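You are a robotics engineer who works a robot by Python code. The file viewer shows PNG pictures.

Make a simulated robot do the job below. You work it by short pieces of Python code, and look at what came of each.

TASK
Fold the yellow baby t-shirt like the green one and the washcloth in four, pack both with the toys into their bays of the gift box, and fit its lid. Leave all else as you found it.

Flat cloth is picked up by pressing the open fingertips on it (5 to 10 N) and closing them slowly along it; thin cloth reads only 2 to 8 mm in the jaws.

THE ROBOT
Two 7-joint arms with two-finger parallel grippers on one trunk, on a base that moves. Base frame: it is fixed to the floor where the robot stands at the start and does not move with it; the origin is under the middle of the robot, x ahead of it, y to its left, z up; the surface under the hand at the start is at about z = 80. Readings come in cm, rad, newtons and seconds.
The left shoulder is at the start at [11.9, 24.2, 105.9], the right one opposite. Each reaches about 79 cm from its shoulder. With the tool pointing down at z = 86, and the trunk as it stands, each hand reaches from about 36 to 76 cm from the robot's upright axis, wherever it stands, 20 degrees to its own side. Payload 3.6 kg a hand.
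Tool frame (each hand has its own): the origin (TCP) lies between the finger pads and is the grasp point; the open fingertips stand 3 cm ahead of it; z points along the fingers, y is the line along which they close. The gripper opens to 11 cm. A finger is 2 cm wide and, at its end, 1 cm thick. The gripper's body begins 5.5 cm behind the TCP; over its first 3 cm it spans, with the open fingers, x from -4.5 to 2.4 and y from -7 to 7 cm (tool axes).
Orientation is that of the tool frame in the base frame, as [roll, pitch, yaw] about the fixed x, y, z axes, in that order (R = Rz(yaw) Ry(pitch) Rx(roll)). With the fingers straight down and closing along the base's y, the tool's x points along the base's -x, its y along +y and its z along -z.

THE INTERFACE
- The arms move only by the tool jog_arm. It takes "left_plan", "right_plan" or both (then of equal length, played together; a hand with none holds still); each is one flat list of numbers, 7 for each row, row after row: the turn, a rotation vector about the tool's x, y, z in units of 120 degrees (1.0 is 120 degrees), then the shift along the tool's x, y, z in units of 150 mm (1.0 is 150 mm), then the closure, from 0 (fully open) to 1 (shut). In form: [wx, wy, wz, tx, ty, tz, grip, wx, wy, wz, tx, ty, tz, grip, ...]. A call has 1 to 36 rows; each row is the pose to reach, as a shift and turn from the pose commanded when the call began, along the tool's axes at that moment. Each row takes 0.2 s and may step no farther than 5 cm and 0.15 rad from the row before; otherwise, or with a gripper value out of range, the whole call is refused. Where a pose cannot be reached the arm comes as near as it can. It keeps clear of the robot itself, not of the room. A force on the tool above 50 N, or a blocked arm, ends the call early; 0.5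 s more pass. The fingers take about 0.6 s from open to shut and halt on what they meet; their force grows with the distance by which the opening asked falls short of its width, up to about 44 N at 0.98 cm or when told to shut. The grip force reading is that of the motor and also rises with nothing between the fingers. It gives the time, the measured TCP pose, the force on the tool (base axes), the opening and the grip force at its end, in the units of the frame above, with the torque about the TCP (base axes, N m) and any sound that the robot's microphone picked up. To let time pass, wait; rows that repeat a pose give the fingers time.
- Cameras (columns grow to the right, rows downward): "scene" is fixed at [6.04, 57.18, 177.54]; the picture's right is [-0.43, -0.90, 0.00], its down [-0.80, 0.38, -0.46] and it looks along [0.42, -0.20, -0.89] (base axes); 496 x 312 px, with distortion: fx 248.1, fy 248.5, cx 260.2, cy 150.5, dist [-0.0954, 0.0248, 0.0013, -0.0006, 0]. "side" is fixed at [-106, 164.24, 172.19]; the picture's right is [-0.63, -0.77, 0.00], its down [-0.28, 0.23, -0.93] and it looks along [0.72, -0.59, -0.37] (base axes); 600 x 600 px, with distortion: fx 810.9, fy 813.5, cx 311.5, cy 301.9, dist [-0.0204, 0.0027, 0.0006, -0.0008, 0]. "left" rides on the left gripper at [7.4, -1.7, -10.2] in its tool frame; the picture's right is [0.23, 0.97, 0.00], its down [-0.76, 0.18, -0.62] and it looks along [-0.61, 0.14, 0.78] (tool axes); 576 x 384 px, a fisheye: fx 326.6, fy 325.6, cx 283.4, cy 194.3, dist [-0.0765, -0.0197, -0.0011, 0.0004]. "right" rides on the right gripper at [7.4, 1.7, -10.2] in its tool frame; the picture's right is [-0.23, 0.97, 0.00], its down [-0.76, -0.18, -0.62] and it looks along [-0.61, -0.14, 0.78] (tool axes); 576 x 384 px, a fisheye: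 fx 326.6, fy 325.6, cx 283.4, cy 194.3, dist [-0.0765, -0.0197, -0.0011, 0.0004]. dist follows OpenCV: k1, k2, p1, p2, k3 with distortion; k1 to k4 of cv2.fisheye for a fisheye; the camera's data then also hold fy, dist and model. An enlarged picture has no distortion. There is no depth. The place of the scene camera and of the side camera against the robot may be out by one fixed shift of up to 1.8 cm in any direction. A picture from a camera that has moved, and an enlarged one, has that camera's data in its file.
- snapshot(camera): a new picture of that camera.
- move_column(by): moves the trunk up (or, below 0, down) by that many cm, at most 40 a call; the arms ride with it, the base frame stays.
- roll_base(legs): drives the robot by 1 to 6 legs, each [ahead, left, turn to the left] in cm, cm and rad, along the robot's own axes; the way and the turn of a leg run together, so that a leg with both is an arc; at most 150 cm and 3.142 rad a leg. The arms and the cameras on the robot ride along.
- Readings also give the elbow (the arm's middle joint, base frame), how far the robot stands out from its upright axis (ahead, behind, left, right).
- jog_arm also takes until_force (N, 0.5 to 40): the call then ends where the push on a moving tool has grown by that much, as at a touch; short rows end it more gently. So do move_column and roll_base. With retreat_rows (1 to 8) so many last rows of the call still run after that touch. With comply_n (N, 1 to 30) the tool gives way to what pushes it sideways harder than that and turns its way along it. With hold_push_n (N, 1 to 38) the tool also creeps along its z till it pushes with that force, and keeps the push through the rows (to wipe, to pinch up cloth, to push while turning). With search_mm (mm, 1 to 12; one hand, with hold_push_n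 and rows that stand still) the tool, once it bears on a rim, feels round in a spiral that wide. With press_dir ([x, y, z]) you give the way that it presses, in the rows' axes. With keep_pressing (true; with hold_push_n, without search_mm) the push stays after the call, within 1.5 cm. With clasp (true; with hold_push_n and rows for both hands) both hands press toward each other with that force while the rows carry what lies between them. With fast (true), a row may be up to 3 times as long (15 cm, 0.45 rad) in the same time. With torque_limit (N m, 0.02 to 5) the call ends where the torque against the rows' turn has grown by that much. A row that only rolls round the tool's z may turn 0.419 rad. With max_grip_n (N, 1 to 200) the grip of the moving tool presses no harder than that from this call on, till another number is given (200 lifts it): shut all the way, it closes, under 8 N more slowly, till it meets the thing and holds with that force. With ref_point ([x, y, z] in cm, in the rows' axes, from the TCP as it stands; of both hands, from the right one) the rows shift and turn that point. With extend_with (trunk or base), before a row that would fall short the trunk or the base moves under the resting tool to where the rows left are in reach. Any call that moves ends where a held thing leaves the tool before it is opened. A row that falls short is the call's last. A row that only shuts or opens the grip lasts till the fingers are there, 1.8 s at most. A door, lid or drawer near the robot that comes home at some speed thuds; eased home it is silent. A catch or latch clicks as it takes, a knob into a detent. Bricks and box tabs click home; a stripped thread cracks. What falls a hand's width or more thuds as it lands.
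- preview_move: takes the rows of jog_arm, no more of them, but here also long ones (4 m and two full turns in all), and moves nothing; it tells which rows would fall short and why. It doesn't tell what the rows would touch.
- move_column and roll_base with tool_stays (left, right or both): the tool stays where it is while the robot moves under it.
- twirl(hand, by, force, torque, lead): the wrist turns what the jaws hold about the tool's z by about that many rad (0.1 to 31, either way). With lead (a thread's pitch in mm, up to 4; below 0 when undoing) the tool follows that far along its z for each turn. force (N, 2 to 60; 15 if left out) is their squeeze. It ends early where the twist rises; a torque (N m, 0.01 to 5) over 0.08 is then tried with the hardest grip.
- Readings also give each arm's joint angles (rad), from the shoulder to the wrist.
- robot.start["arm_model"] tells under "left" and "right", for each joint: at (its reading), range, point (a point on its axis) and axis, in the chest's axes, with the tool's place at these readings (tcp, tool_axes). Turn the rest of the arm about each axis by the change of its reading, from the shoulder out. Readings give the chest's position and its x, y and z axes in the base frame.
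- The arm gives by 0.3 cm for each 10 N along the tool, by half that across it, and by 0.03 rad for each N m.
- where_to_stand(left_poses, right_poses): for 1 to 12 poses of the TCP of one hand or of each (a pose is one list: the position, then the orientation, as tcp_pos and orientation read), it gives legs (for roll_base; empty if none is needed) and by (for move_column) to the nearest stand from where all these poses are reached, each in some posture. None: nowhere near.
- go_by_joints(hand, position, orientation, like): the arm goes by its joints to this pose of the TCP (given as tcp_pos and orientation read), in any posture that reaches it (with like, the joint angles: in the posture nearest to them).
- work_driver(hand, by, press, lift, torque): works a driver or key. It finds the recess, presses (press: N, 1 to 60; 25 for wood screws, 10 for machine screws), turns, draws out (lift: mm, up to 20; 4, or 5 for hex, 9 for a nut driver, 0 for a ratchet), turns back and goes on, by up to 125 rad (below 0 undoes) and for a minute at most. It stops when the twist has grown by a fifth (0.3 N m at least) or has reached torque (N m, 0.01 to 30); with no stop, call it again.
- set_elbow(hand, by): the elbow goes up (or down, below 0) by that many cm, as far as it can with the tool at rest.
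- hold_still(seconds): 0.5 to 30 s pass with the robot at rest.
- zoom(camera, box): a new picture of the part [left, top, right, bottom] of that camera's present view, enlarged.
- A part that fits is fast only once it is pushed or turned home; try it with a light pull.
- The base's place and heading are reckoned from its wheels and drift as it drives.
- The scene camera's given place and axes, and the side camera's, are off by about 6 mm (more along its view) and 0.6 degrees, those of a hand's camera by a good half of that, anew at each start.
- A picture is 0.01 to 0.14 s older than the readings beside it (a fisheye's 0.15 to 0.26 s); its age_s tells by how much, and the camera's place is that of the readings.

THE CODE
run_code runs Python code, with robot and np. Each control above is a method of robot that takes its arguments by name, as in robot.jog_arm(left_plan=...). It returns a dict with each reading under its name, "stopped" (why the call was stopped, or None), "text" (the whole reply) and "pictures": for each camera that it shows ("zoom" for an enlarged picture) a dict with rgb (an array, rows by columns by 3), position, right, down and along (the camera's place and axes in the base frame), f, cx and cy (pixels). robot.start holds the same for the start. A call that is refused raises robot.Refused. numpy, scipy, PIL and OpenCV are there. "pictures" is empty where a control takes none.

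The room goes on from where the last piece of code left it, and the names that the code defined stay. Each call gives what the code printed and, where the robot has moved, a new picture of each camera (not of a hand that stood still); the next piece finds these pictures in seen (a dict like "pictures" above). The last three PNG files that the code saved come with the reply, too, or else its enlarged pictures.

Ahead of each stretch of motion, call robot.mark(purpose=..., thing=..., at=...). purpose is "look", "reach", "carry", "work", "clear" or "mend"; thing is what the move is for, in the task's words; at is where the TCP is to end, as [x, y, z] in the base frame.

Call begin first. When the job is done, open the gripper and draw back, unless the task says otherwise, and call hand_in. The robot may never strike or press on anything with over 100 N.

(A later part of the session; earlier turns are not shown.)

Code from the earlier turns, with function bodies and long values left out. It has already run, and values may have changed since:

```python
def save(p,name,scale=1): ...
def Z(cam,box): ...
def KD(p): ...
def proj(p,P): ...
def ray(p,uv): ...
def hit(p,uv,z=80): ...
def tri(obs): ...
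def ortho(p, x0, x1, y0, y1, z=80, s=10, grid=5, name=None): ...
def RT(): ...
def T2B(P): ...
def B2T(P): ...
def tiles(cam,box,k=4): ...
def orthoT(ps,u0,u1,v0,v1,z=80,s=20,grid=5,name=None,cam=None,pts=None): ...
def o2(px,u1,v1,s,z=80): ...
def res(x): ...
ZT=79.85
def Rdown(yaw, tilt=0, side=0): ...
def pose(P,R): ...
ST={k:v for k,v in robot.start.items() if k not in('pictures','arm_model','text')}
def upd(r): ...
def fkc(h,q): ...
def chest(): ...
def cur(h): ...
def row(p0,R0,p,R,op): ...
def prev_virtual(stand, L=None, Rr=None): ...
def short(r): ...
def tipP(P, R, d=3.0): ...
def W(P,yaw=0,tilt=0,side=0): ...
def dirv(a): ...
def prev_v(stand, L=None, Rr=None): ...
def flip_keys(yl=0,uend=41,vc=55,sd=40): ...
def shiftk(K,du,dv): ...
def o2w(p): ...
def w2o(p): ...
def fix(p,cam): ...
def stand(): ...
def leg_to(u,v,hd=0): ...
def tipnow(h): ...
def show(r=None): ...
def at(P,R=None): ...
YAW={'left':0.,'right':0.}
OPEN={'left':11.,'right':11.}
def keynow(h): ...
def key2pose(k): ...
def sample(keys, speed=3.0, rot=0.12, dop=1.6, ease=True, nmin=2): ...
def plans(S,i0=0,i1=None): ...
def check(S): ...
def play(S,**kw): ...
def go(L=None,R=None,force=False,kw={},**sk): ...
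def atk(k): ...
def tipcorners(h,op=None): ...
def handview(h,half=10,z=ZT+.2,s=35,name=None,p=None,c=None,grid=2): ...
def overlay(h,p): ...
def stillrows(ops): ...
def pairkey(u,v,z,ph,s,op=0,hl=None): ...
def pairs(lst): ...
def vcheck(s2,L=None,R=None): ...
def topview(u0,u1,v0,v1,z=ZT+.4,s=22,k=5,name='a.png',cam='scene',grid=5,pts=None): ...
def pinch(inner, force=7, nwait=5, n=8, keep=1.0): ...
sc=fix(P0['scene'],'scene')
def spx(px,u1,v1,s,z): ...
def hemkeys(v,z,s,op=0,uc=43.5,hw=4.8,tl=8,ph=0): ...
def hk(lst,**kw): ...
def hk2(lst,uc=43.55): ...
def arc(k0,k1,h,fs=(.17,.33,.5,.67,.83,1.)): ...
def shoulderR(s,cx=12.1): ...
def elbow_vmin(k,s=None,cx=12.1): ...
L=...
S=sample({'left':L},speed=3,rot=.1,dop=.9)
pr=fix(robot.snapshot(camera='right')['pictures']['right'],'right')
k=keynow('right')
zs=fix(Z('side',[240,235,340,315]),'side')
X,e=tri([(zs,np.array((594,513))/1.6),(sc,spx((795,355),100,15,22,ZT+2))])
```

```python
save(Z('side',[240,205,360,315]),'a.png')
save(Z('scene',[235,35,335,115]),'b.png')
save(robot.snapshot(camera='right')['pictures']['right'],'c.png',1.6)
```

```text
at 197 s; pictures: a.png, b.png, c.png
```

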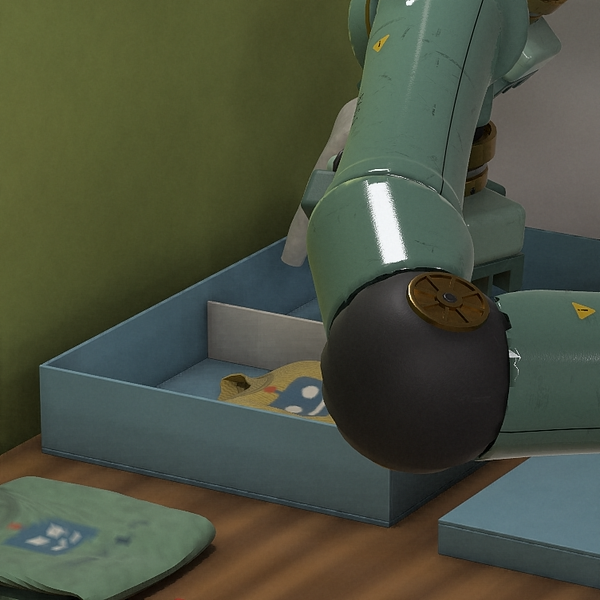

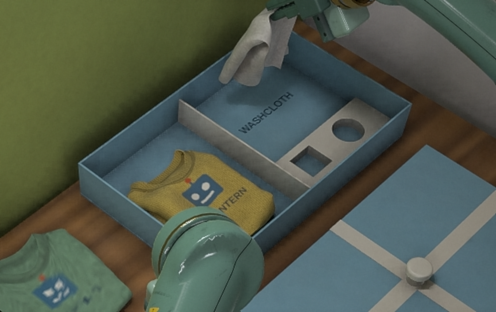

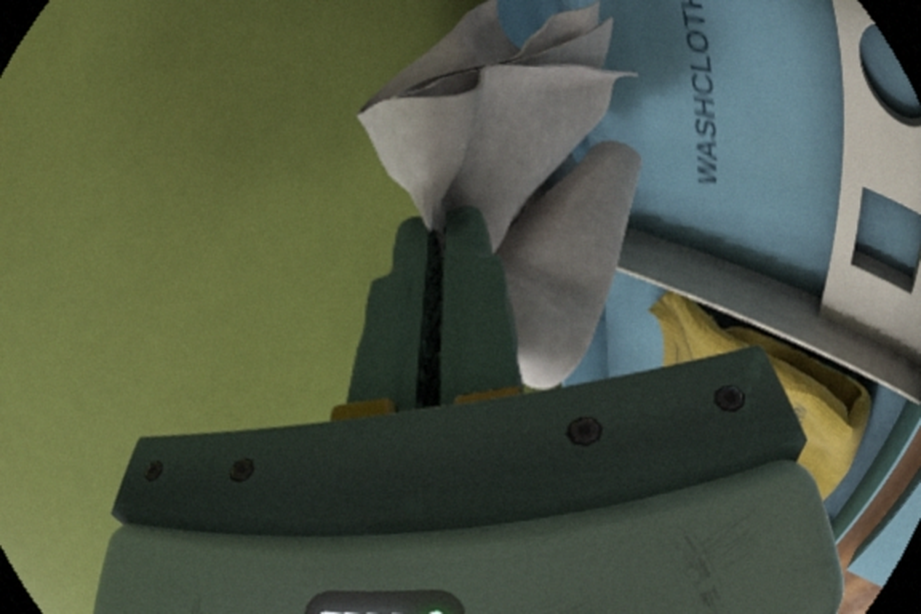

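```python
k1=[90.6,-39.3,14.6,90,0,50,0];k2=[93.0,-39.5,12.0,90,0,54,0]
robot.mark(purpose='carry',thing='washcloth',at=atk(k2))
go(R=[k1,k2],speed=1.2)
save(Z('scene',[250,35,330,100]),'a.png',1.5)
save(robot.snapshot(camera='right')['pictures']['right'],'c.png',1.6)
```

```text
rows 7 | every row is in reach
right joints allow a turn about the tool's z of : [4.538, -2.094]
left tip [57.93 11.83 97.05] F [ 0.58 -0.44  0.5 ] open 3.95 gf 0.0 q [ 2.1   1.21 -1.38  2.17  2.65 -2.27  0.09] elb [ 43.5   36.95 109.8 ]
right tip [ 92.98 -39.46  91.86] F [-0.19  0.07  0.3 ] open 0.28 gf 43.9 q [ 1.62  0.11 -0.83  0.67  0.9  -1.   -1.04] elb [ 46.61 -42.94 100.51]
t 199.0 stand [  9.09  -9.76 -10.44] chest [ 19.19 -11.79 106.4 ] [-17.8, 58.5]
at 199 s; pictures: scene, right, side, a.png, c.png
```

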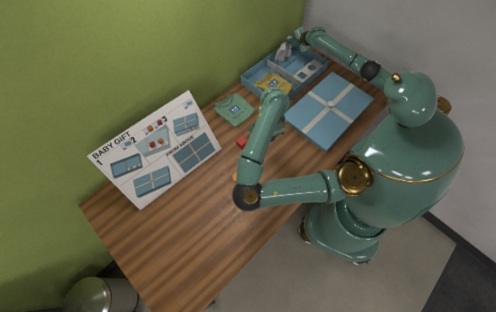

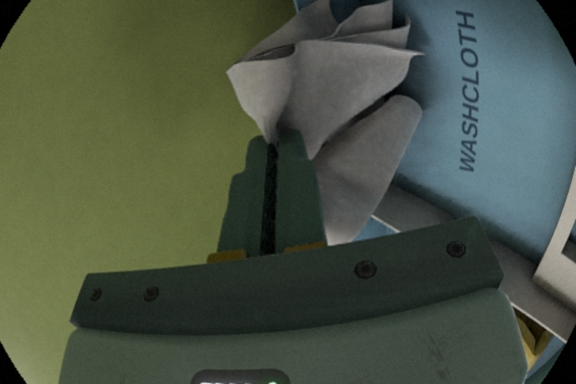

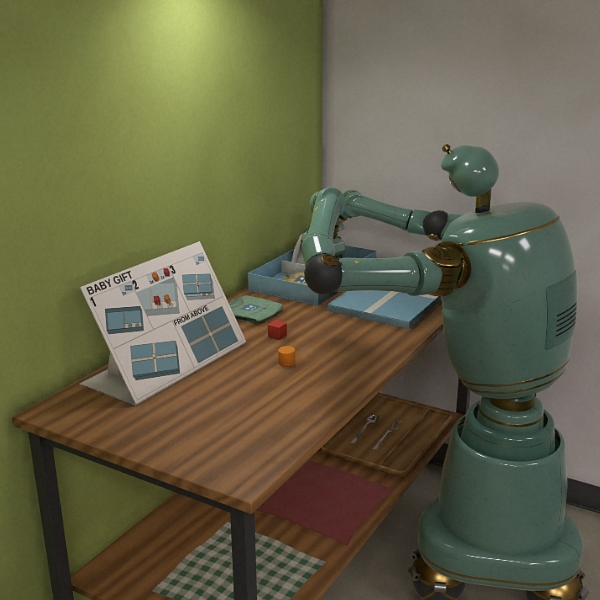

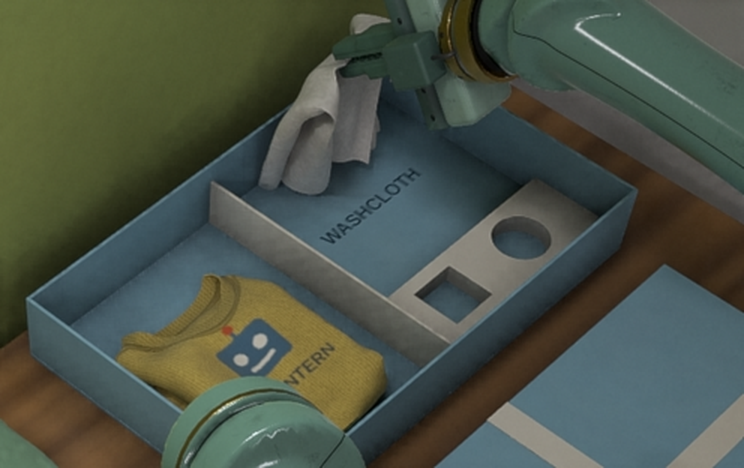

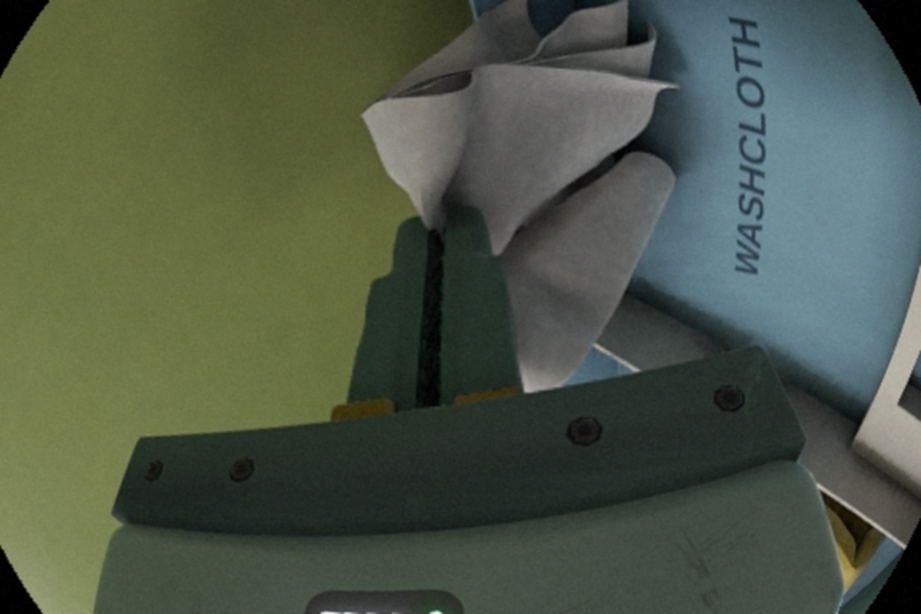

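```python
ps=Z('scene',[250,35,330,100]);pr=robot.snapshot(camera='right')['pictures']['right']
for a,b in [((368,163),(677,87)),((312,194),(672,178))]:
    X,e=tri([(fix(ps,'scene'),np.array(a)/1.5),(fix(pr,'right'),np.array(b)/1.6)]);print(B2T(X)-[0,0,ZT],e)
for ks in ([[95,-39.5,12.0,90,0,58,0]],[[95.5,-39.5,11.8,90,0,60,0]],[[82,-39.5,2.5,90,0,20,0]],[[82,-39.5,2.5,90,0,12,0]]):
    check(sample({'right':ks}))
save(Z('scene',[265,45,315,80]),'a.png',1.8)
```

```text
[ 90.84 -41.6    2.04] [0.45 0.45]
[ 92.39 -36.81   0.79] [0.3 0.3]
rows 2 | every row is in reach
rows 3 | every row is in reach
rows 7 | every row is in reach
rows 8 | right hand would fall short: row 7, 8 (row 7: the arm is stretched; short by 0.7 cm and 0.052 rad; the last pose is in reach with the trunk moved by -15.0 cm)
at 199 s; pictures: scene, side, a.png
```

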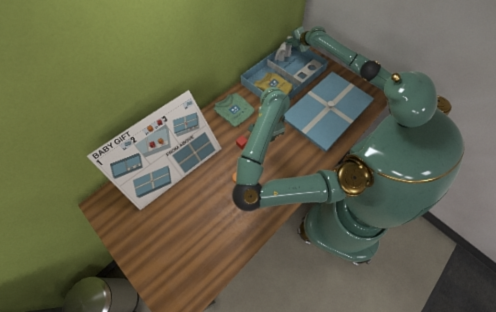

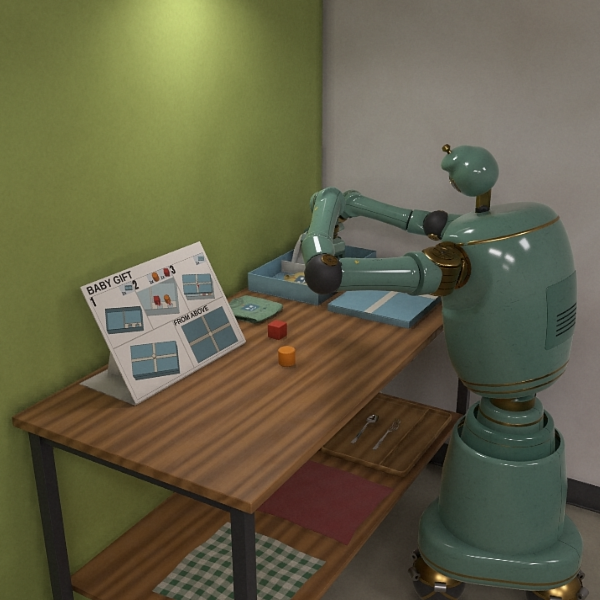

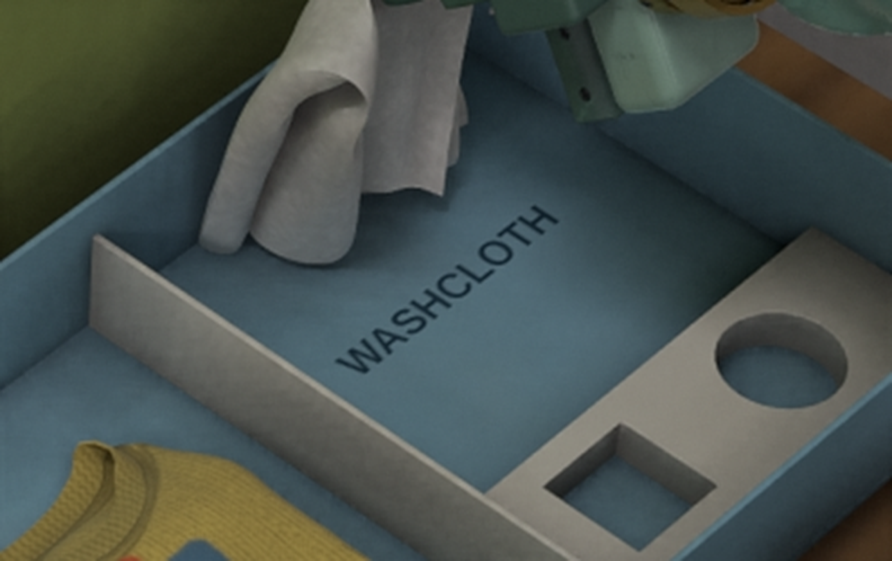

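```python
ks=[[95.0,-39.5,11.8,90,0,58,0],[94.0,-39.5,10.3,90,0,55,0],[88.6,-39.5,6.4,90,0,42,0],[84.6,-39.5,3.9,90,0,30,0],[82.2,-39.5,2.9,90,0,22,0]]
robot.mark(purpose='carry',thing='washcloth',at=atk(ks[-1]))
go(R=ks,speed=0.9,rot=0.06)
save(Z('scene',[262,42,322,90]),'a.png',1.8)
save(robot.snapshot(camera='right')['pictures']['right'],'c.png',1.6)
```

```text
rows 22 | every row is in reach
right joints allow a turn about the tool's z of : [4.363, -2.094]
left tip [57.92 11.85 97.05] F [ 0.49 -0.4   0.5 ] open 3.95 gf 0.0 q [ 2.1   1.21 -1.38  2.17  2.65 -2.27  0.09] elb [ 43.5   36.95 109.8 ]
right tip [ 82.27 -39.49  82.79] F [-0.22 -0.02  0.4 ] open 0.28 gf 44.1 q [ 1.53  0.14 -0.75  0.8   1.24 -1.74 -0.81] elb [ 45.82 -43.83  97.99]
t 203.8 stand [  9.09  -9.76 -10.44] chest [ 19.19 -11.78 106.4 ] [-17.8, 58.5]
at 204 s; pictures: scene, right, side, a.png, c.png
```

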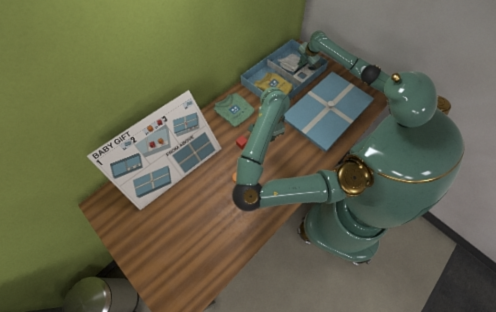

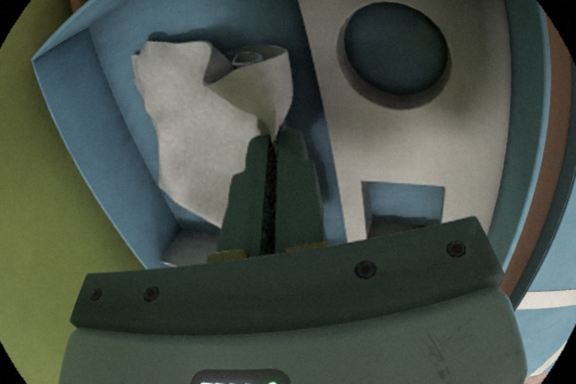

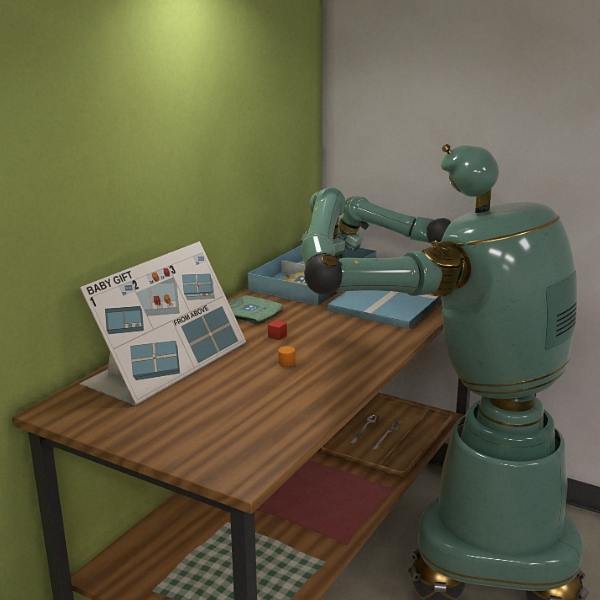

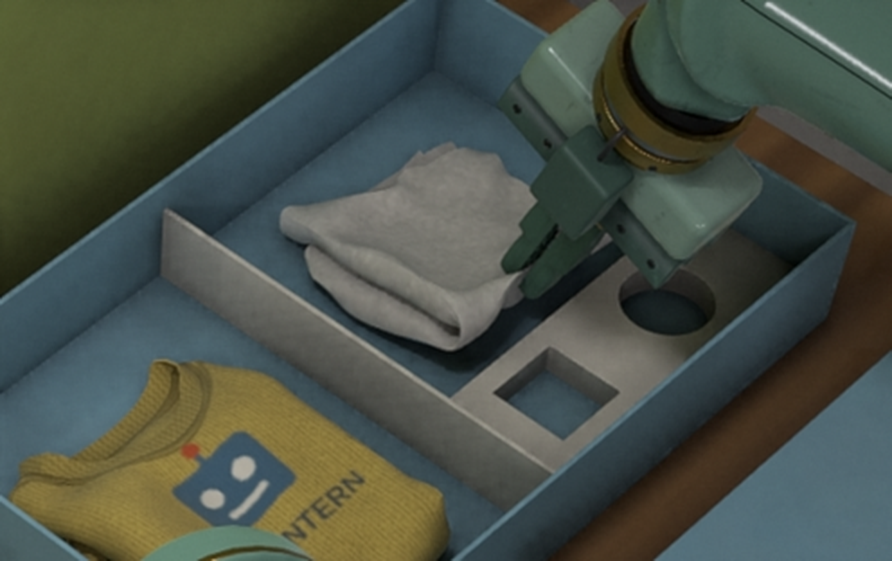

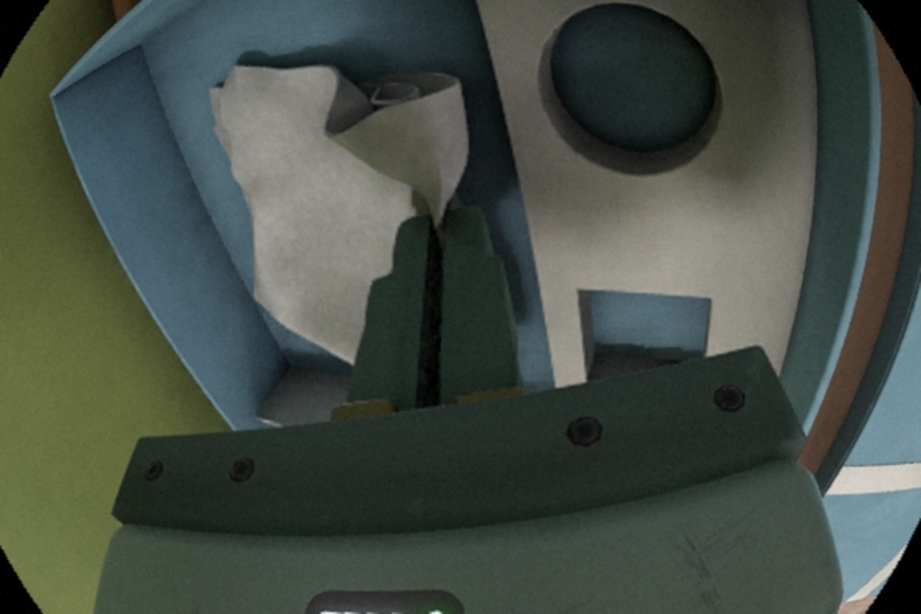

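```python
topview(77,98,-51,-28,z=ZT+1.2,s=36,k=6,name='a.png',grid=2)
handview('right',half=11,z=ZT+1.3,s=36,name='b.png',c=[88,-39.5])
save(Z('scene',[274,52,306,74]),'c.png',1.8)
```

```text
at 204 s; pictures: a.png, b.png, c.png
```

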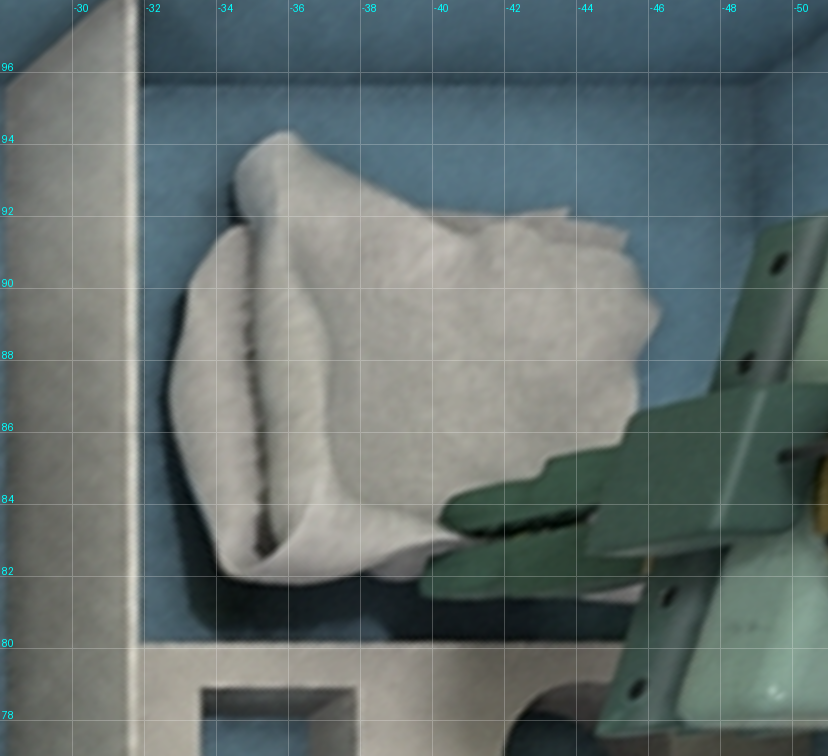

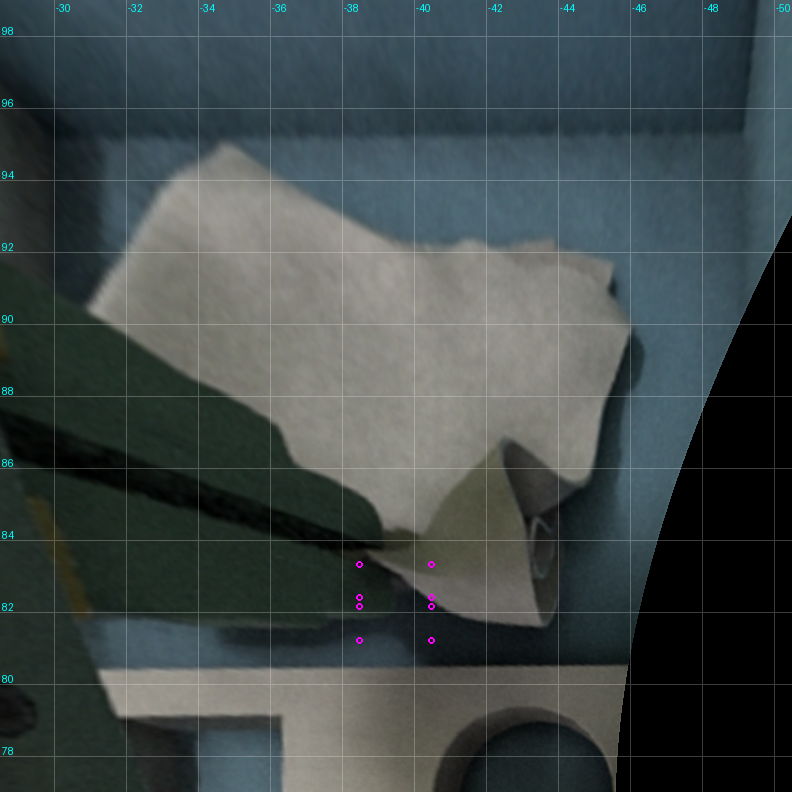

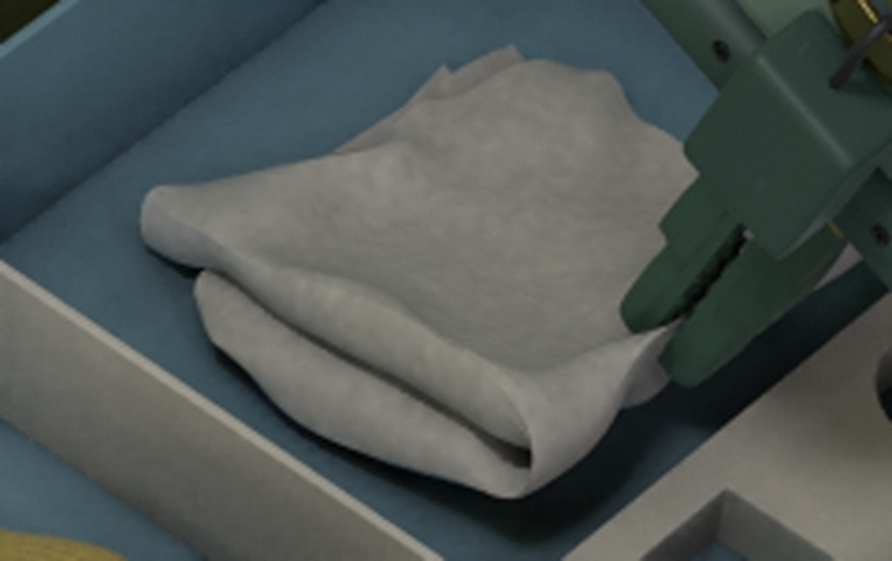

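```python
k1=[81.1,-39.5,2.9,90,0,15,0]
robot.mark(purpose='carry',thing='washcloth',at=atk(k1))
S=sample({'right':[k1]},speed=0.6,rot=0.05)
if check(S):
    play(S)
    ks=[[80.9,-39.5,3.1,90,0,15,2.2],[80.2,-39.5,5.0,90,0,15,2.6],[79.0,-39.0,11,90,0,16,3.5]]
    robot.mark(purpose='clear',thing='washcloth',at=atk(ks[-1]))
    go(R=ks,speed=1.6,dop=0.8)
topview(77,98,-51,-28,z=ZT+1.2,s=36,k=6,name='a.png',grid=2)
handview('right',half=11,z=ZT+1.3,s=36,name='b.png',c=[88,-39.5])
save(Z('scene',[274,52,306,74]),'c.png',1.8)
```

```text
rows 4 | every row is in reach
right joints allow a turn about the tool's z of : [3.84, -2.094]
left tip [57.93 11.84 97.05] F [ 0.4  -0.36  0.4 ] open 3.95 gf 0.1 q [ 2.1   1.21 -1.38  2.17  2.65 -2.27  0.09] elb [ 43.5   36.95 109.8 ]
right tip [ 81.04 -39.48  82.75] F [-0.04 -0.09  0.3 ] open 0.28 gf 43.8 q [ 1.6   0.08 -0.74  0.63  1.29 -1.84 -0.83] elb [ 46.7  -42.12 100.09]
t 204.9 stand [  9.09  -9.76 -10.44] chest [ 19.19 -11.78 106.4 ] [-17.8, 58.5]
rows 10 | every row is in reach
right joints allow a turn about the tool's z of : [3.491, -2.443]
left tip [57.93 11.85 97.05] F [ 0.43 -0.27  0.4 ] open 3.95 gf 0.1 q [ 2.1   1.21 -1.38  2.17  2.65 -2.27  0.09] elb [ 43.5   36.95 109.8 ]
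right tip [ 78.96 -39.05  90.8 ] F [ 0.06 -0.13  0.4 ] open 3.56 gf 0.1 q [ 1.64  0.15 -0.71  0.89  1.5  -2.17 -0.56] elb [ 46.39 -44.37 101.51]
t 207.8 stand [  9.09  -9.76 -10.44] chest [ 19.2  -11.77 106.38] [-17.8, 58.5]
at 208 s; pictures: scene, right, side, a.png, b.png, c.png
```

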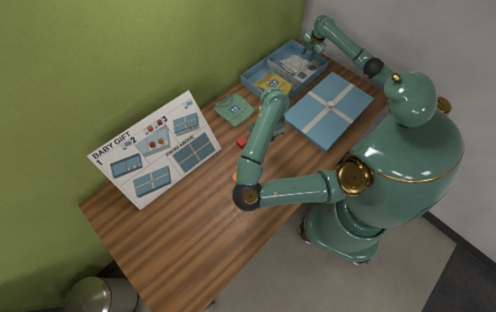

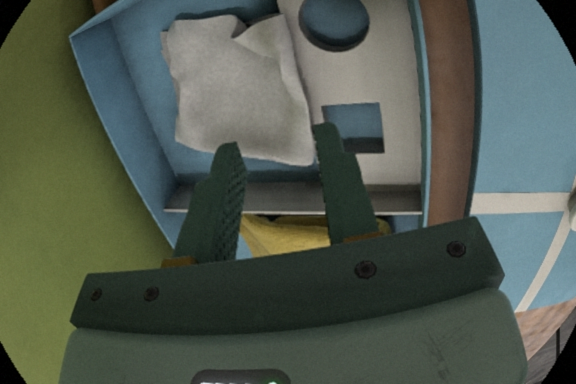

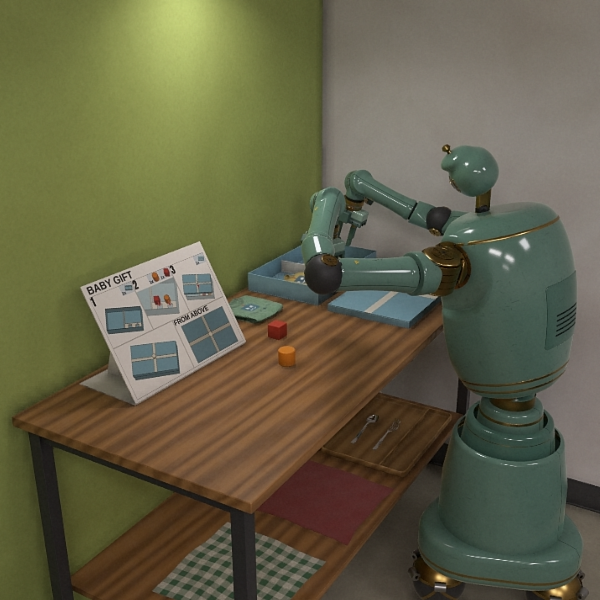

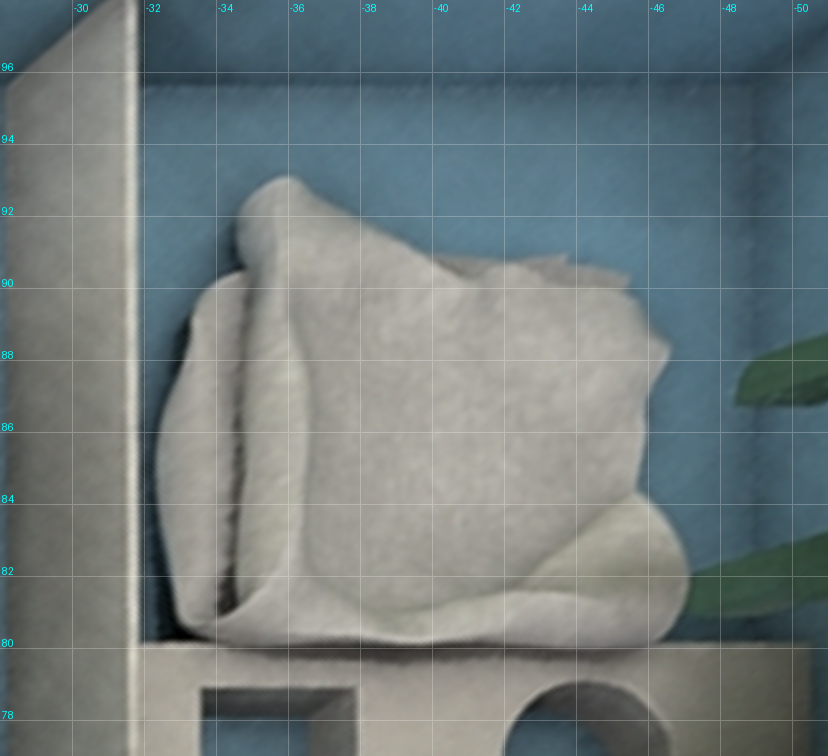

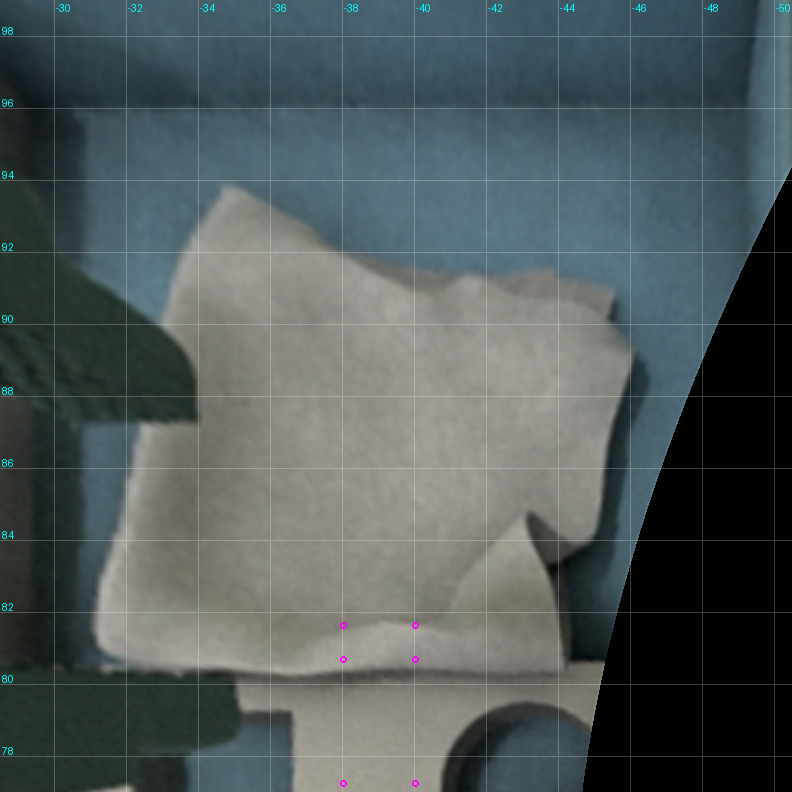

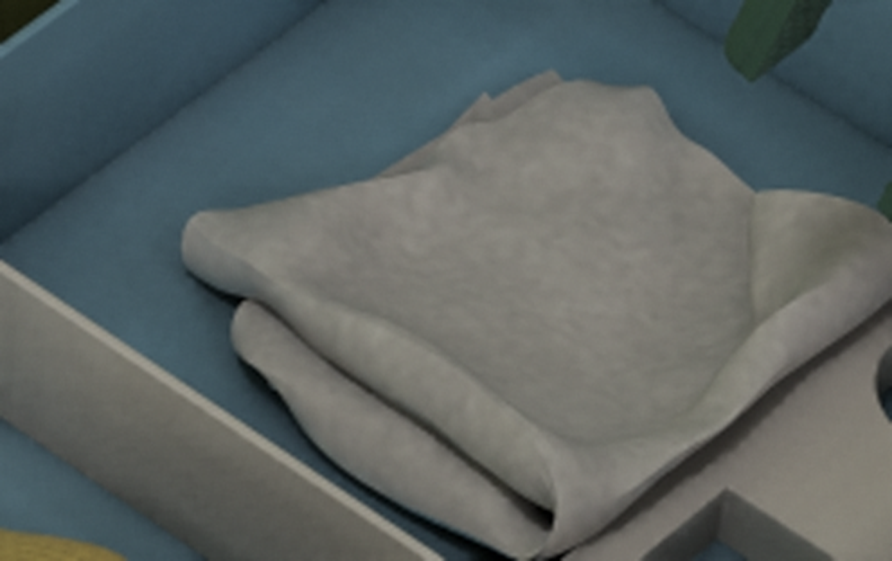

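```python
pz=Z('right',[150,0,330,120]);save(pz,'a.png',1.6)
ps=Z('scene',[288,52,314,70]);save(ps,'b.png',1.8)
save(Z('side',[275,245,345,295]),'c.png',1.4)
```

```text
at 208 s; pictures: a.png, b.png, c.png
```

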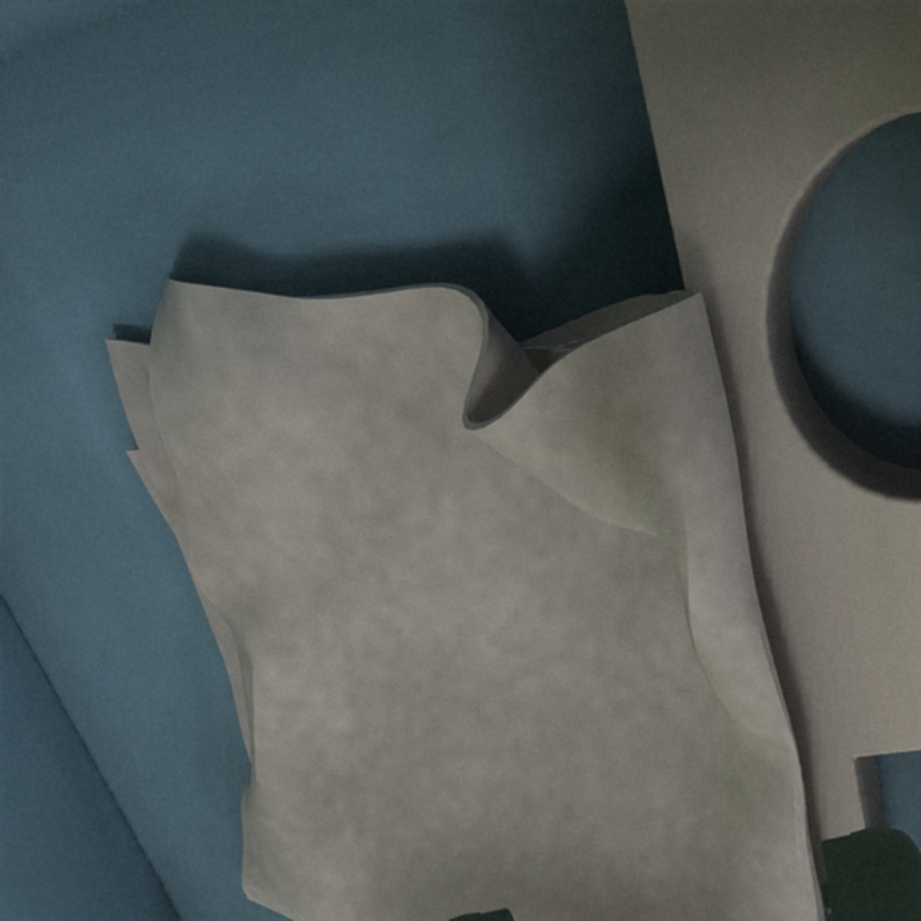

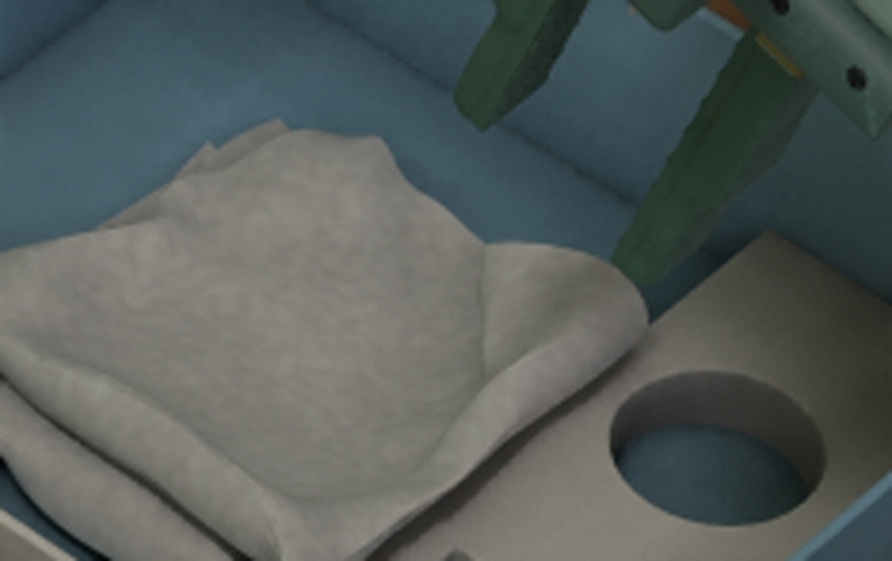

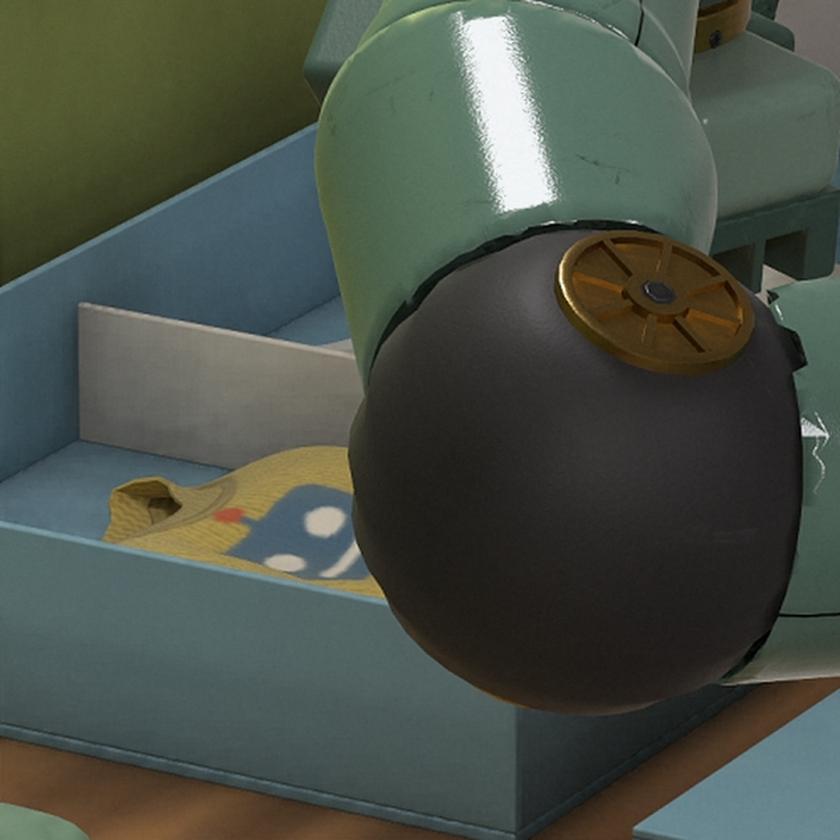

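```python
def t2(pa,ca,a,pb,cb,b):
    X,e=tri([(fix(pa,ca),np.array(a,float)),(fix(pb,cb),np.array(b,float))]);return B2T(X)-[0,0,ZT],e[0]
for n,a,b in [('valley end',(470,425),(483,243)),('loop near',(700,293),(645,330)),('loop top',(600,340),(600,258)),('top corner',(172,278),(378,137)),('low corner1',(108,340),(280,120)),('low corner2',(128,452),(208,144)),('valley in',(655,533),(487,378))]:
    print(n,t2(pz,'right',np.array(a)/1.6,ps,'scene',np.array(b)/1.8))
# check of the two cameras on a fixed thing: far-left corner of the square hole
ps2=Z('scene',[290,62,316,80]);save(ps2,'b.png',1.8)
pz2=Z('right',[280,0,420,160]);save(pz2,'a.png',1.6)
```

```text
valley end (array([ 83.32, -43.46,   3.48]), np.float64(0.2318440045946323))
loop near (array([ 79.53, -44.39,   2.89]), np.float64(0.3234268314358263))
loop top (array([ 80.79, -44.22,   4.11]), np.float64(0.1941935862915647))
top corner (array([ 88.23, -46.09,   1.95]), np.float64(0.36390280812986503))
low corner1 (array([ 90.45, -45.51,   1.36]), np.float64(0.2851031782064253))
low corner2 (array([ 91.15, -43.84,   1.28]), np.float64(0.27232467894710116))
valley in (array([ 81.25, -41.29,   2.43]), np.float64(0.24481056575831656))
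at 208 s; pictures: b.png, a.png
```

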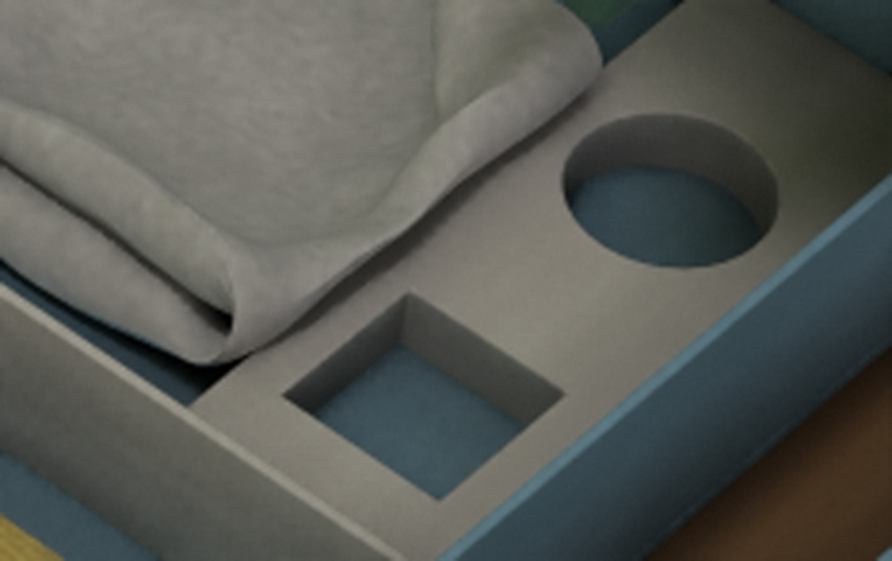

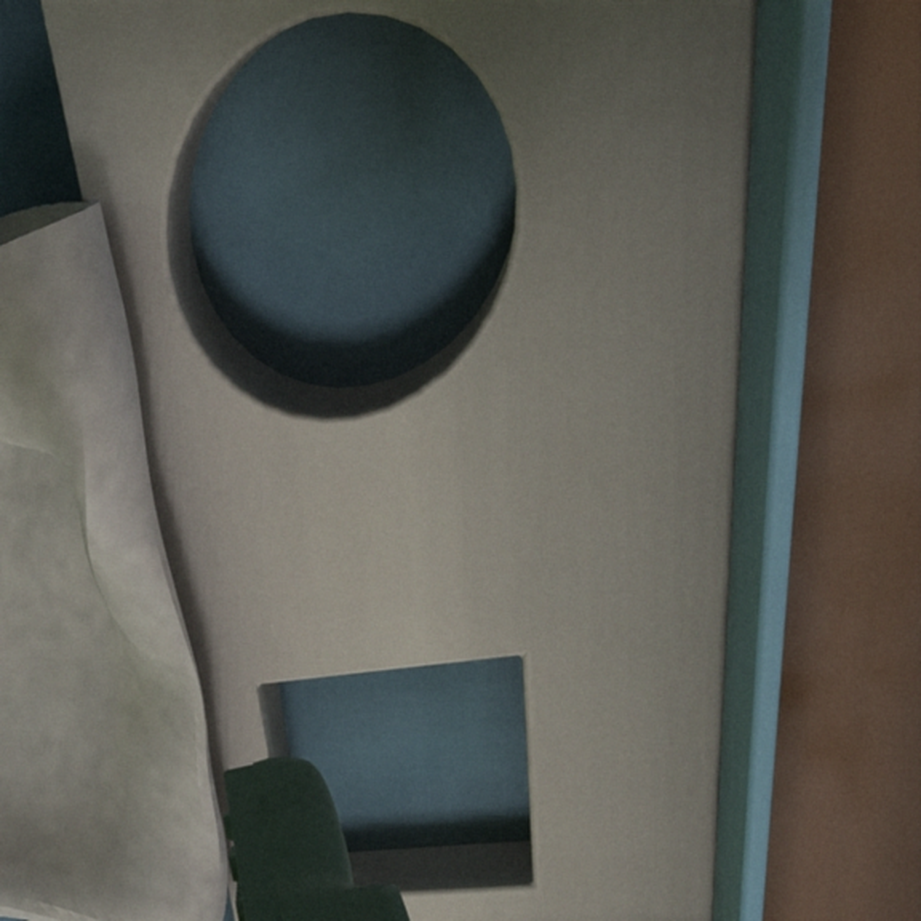

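```python
for sd in (33,36,39):
    check(sample({'right':[[85,-42.5,6.5,90,0,sd-3,0.3],[87.4,-43,2.6,90,0,sd,0],[87.4,-43,1.4,90,0,sd,0],[90.3,-42.7,1.3,90,0,sd,0]]}))
print(elbow_vmin([87.4,-43,1.4,90,0,36,0]))
for n,a,b in [('sq far right',(258,685),(410,291)),('sq near right',(524,656),(566,394)),('sq near left',(534,887),(440,500))]:
    print(n,t2(pz2,'right',np.array(a)/1.6,ps2,'scene',np.array(b)/1.8), B2T(hit(fix(pz2,'right'),np.array(a)/1.6,ZT+1.95)), B2T(hit(fix(ps2,'scene'),np.array(b)/1.8,ZT+1.95)))
```

```text
rows 7 | right hand would fall short: row 6, 7 (row 6: the arm is stretched; short by 1.1 cm and 0.0 rad; the last pose is in reach with the trunk moved by -15.0 cm)
rows 8 | right hand would fall short: row 7, 8 (row 7: the arm is stretched; short by 0.3 cm and 0.0 rad; the last pose is in reach with the trunk moved by -15.0 cm)
rows 8 | right hand would fall short: row 8 (row 8: the arm is stretched; short by 0.5 cm and 0.0 rad; the last pose is in reach with the trunk moved by -10.0 cm)
-47.7
sq far right (array([ 78.67, -37.07,   2.17]), np.float64(0.29168595436536)) [[ 79.02 -36.87  81.8 ]] [[ 78.47 -37.25  81.8 ]]
sq near right (array([ 74.41, -37.08,   2.1 ]), np.float64(0.29834500388206403)) [[ 74.7 -36.9  81.8]] [[ 74.18 -37.25  81.8 ]]
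sq near left (array([ 74.39, -32.8 ,   2.15]), np.float64(0.2962038472475059)) [[ 74.68 -32.55  81.8 ]] [[ 74.18 -33.    81.8 ]]
at 208 s; pictures: scene, side
```

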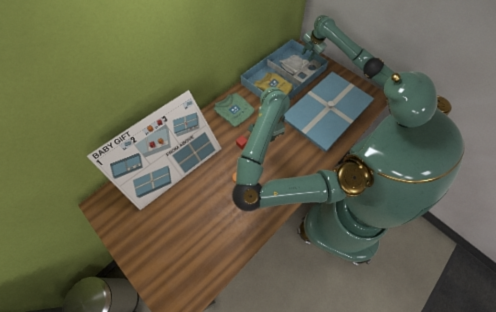

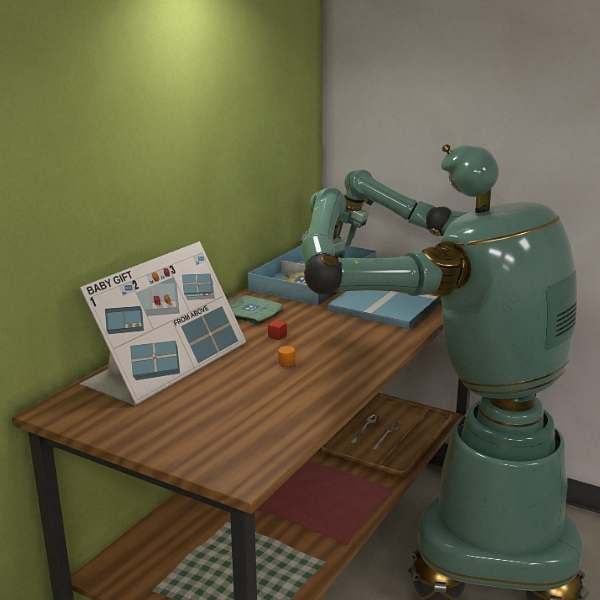

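```python
print({k:v for k,v in ST.items() if 'stand' in k or 'chest' in k or 'robot' in k})
print({k:v for k,v in robot.start.items() if 'stand' in k or 'chest' in k or 'robot' in k})
save(Z('side',[400,330,600,600]),'a.png',1.4)
save(Z('scene',[280,130,440,290]),'b.png',1.8)
for j in robot.start['arm_model']['right']['joints'] if 'joints' in robot.start['arm_model']['right'] else robot.start['arm_model']['right']: print(j)
```

```text
{'robot x, y, heading': [12.57, -5.46, 0.18], 'stands out': [77.0, 31.0, 59.0, 35.0], 'chest position': [22.74, -3.76, 106.38], 'chest axes': [[0.9453, 0.169, -0.2791], [-0.1761, 0.9844, -0.0002], [0.2747, 0.0493, 0.9603]]}
{'robot x, y, heading': [0.05, 0.36, -0.0], 'stands out': [62.0, 28.0, 62.0, 55.0], 'chest position': [10.08, 0.01, 106.39], 'chest axes': [[0.9603, 0.0, -0.279], [0.0, 1.0, 0.0], [0.279, 0.0, 0.9603]]}
at
range
point
axis
slides
tcp
tool_axes
at 208 s; pictures: a.png, b.png
```

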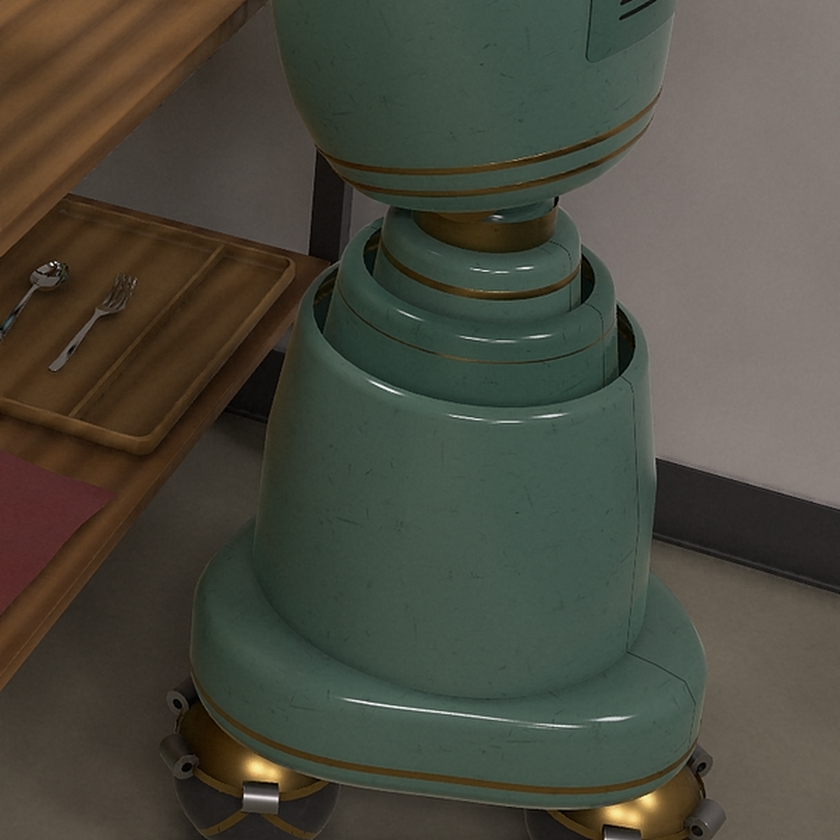

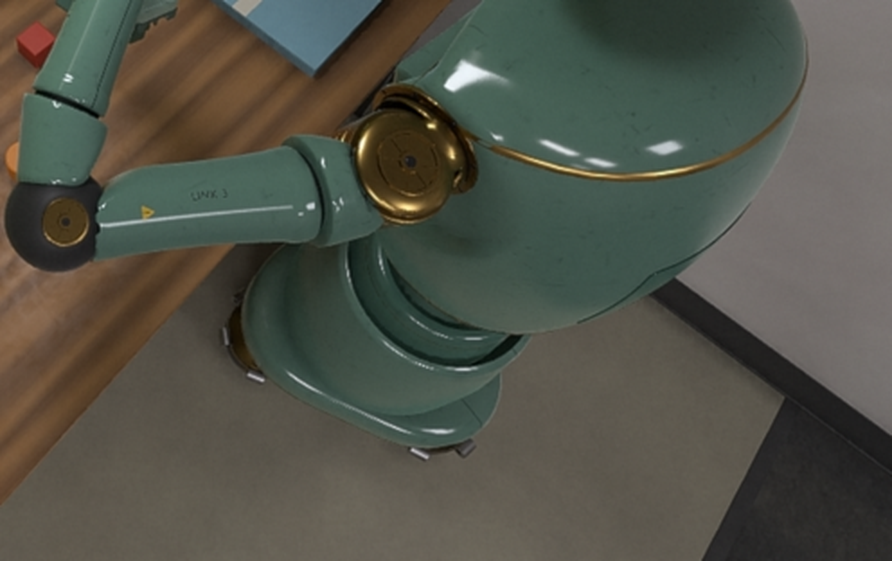

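```python
def vc(s,ks,h='right'):
    t=vcheck(s,R=ks) if h=='right' else vcheck(s,L=ks)
    return 'OK' if t.startswith('every') else t[:170]
for s in [(8,-8,10),(8,-8,20),(8,-8,28),(8,-2,20),(8,4,15)]:
    print('stand',s,shoulderR(s).round(1))
    for nm,k in [('cube y90 vert',[69.7,16.2,1,90,0,0,7]),('cube y0 vert',[69.7,16.2,1,0,0,0,7]),('cube y0 t20',[69.7,16.2,1,0,20,0,7]),('cube y90 t20',[69.7,16.2,1,90,20,0,7]),('cyl y60 vert',[58.6,29.3,1,60,0,0,7]),('cyl y60 t20',[58.6,29.3,1,60,20,0,7])]:
        k2=list(k);k2[2]=12
        print('  ',nm,vc(s,[[70,-15,14,k[3],k[4],0,7],k2,k]))
```

```text
stand (8, -8, 10) [ 24.1 -29.7 105.9]
   cube y90 vert right hand would fall short: row 2, 3 (row 2: joint 2 at its end ; short by 7.6 cm and 0.0 rad; no clear posture reaches the last pose from here; it does with the base 7.
   cube y0 vert right hand would fall short: row 2, 3 (row 2: joint 2 at its end ; short by 7.5 cm and 0.0 rad; no clear posture reaches the last pose from here; it does with the base 7.
   cube y0 t20 right hand would fall short: row 2, 3 (row 2: joint 2 at its end ; short by 1.2 cm and 0.0 rad; the last pose is in reach with the trunk moved by -15.0 cm)
   cube y90 t20 OK
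   cyl y60 vert right hand would fall short: row 2, 3 (row 2: joint 2 at its end ; short by 15.2 cm and 0.0 rad; no clear posture reaches the last pose from here; it does with the base 1
   cyl y60 t20 right hand would fall short: row 2, 3 (row 2: joint 2 at its end ; short by 5.5 cm and 0.0 rad; no clear posture reaches the last pose from here; it does with the base 7.
stand (8, -8, 20) [ 27.6 -26.6 105.9]
   cube y90 vert right hand would fall short: row 2 (row 2: the arm is stretched; short by 0.4 cm and 0.0 rad; another posture of the arm reaches the last pose)
   cube y0 vert OK
   cube y0 t20 OK
   cube y90 t20 OK
   cyl y60 vert right hand would fall short: row 2, 3 (row 2: joint 2 at its end ; short by 6.8 cm and 0.0 rad; no clear posture reaches the last pose from here; it does with the base 7.
   cyl y60 t20 OK
stand (8, -8, 28) [ 30.  -23.7 105.9]
   cube y90 vert OK
   cube y0 vert OK
   cube y0 t20 OK
   cube y90 t20 OK
   cyl y60 vert right hand would fall short: row 2, 3 (row 2: joint 2 at its end ; short by 1.0 cm and 0.0 rad; the last pose is in reach with the trunk moved by -5.0 cm)
   cyl y60 t20 OK
stand (8, -2, 20) [ 27.6 -20.6 105.9]
   cube y90 vert OK
   cube y0 vert OK
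   cube y0 t20 OK
   cube y90 t20 OK
   cyl y60 vert OK
   cyl y60 t20 OK
stand (8, 4, 15) [ 26.  -16.2 105.9]
   cube y90 vert OK
   cube y0 vert OK
   cube y0 t20 OK
   cube y90 t20 OK
   cyl y60 vert OK
   cyl y60 t20 OK
at 208 s; pictures: scene, side
```

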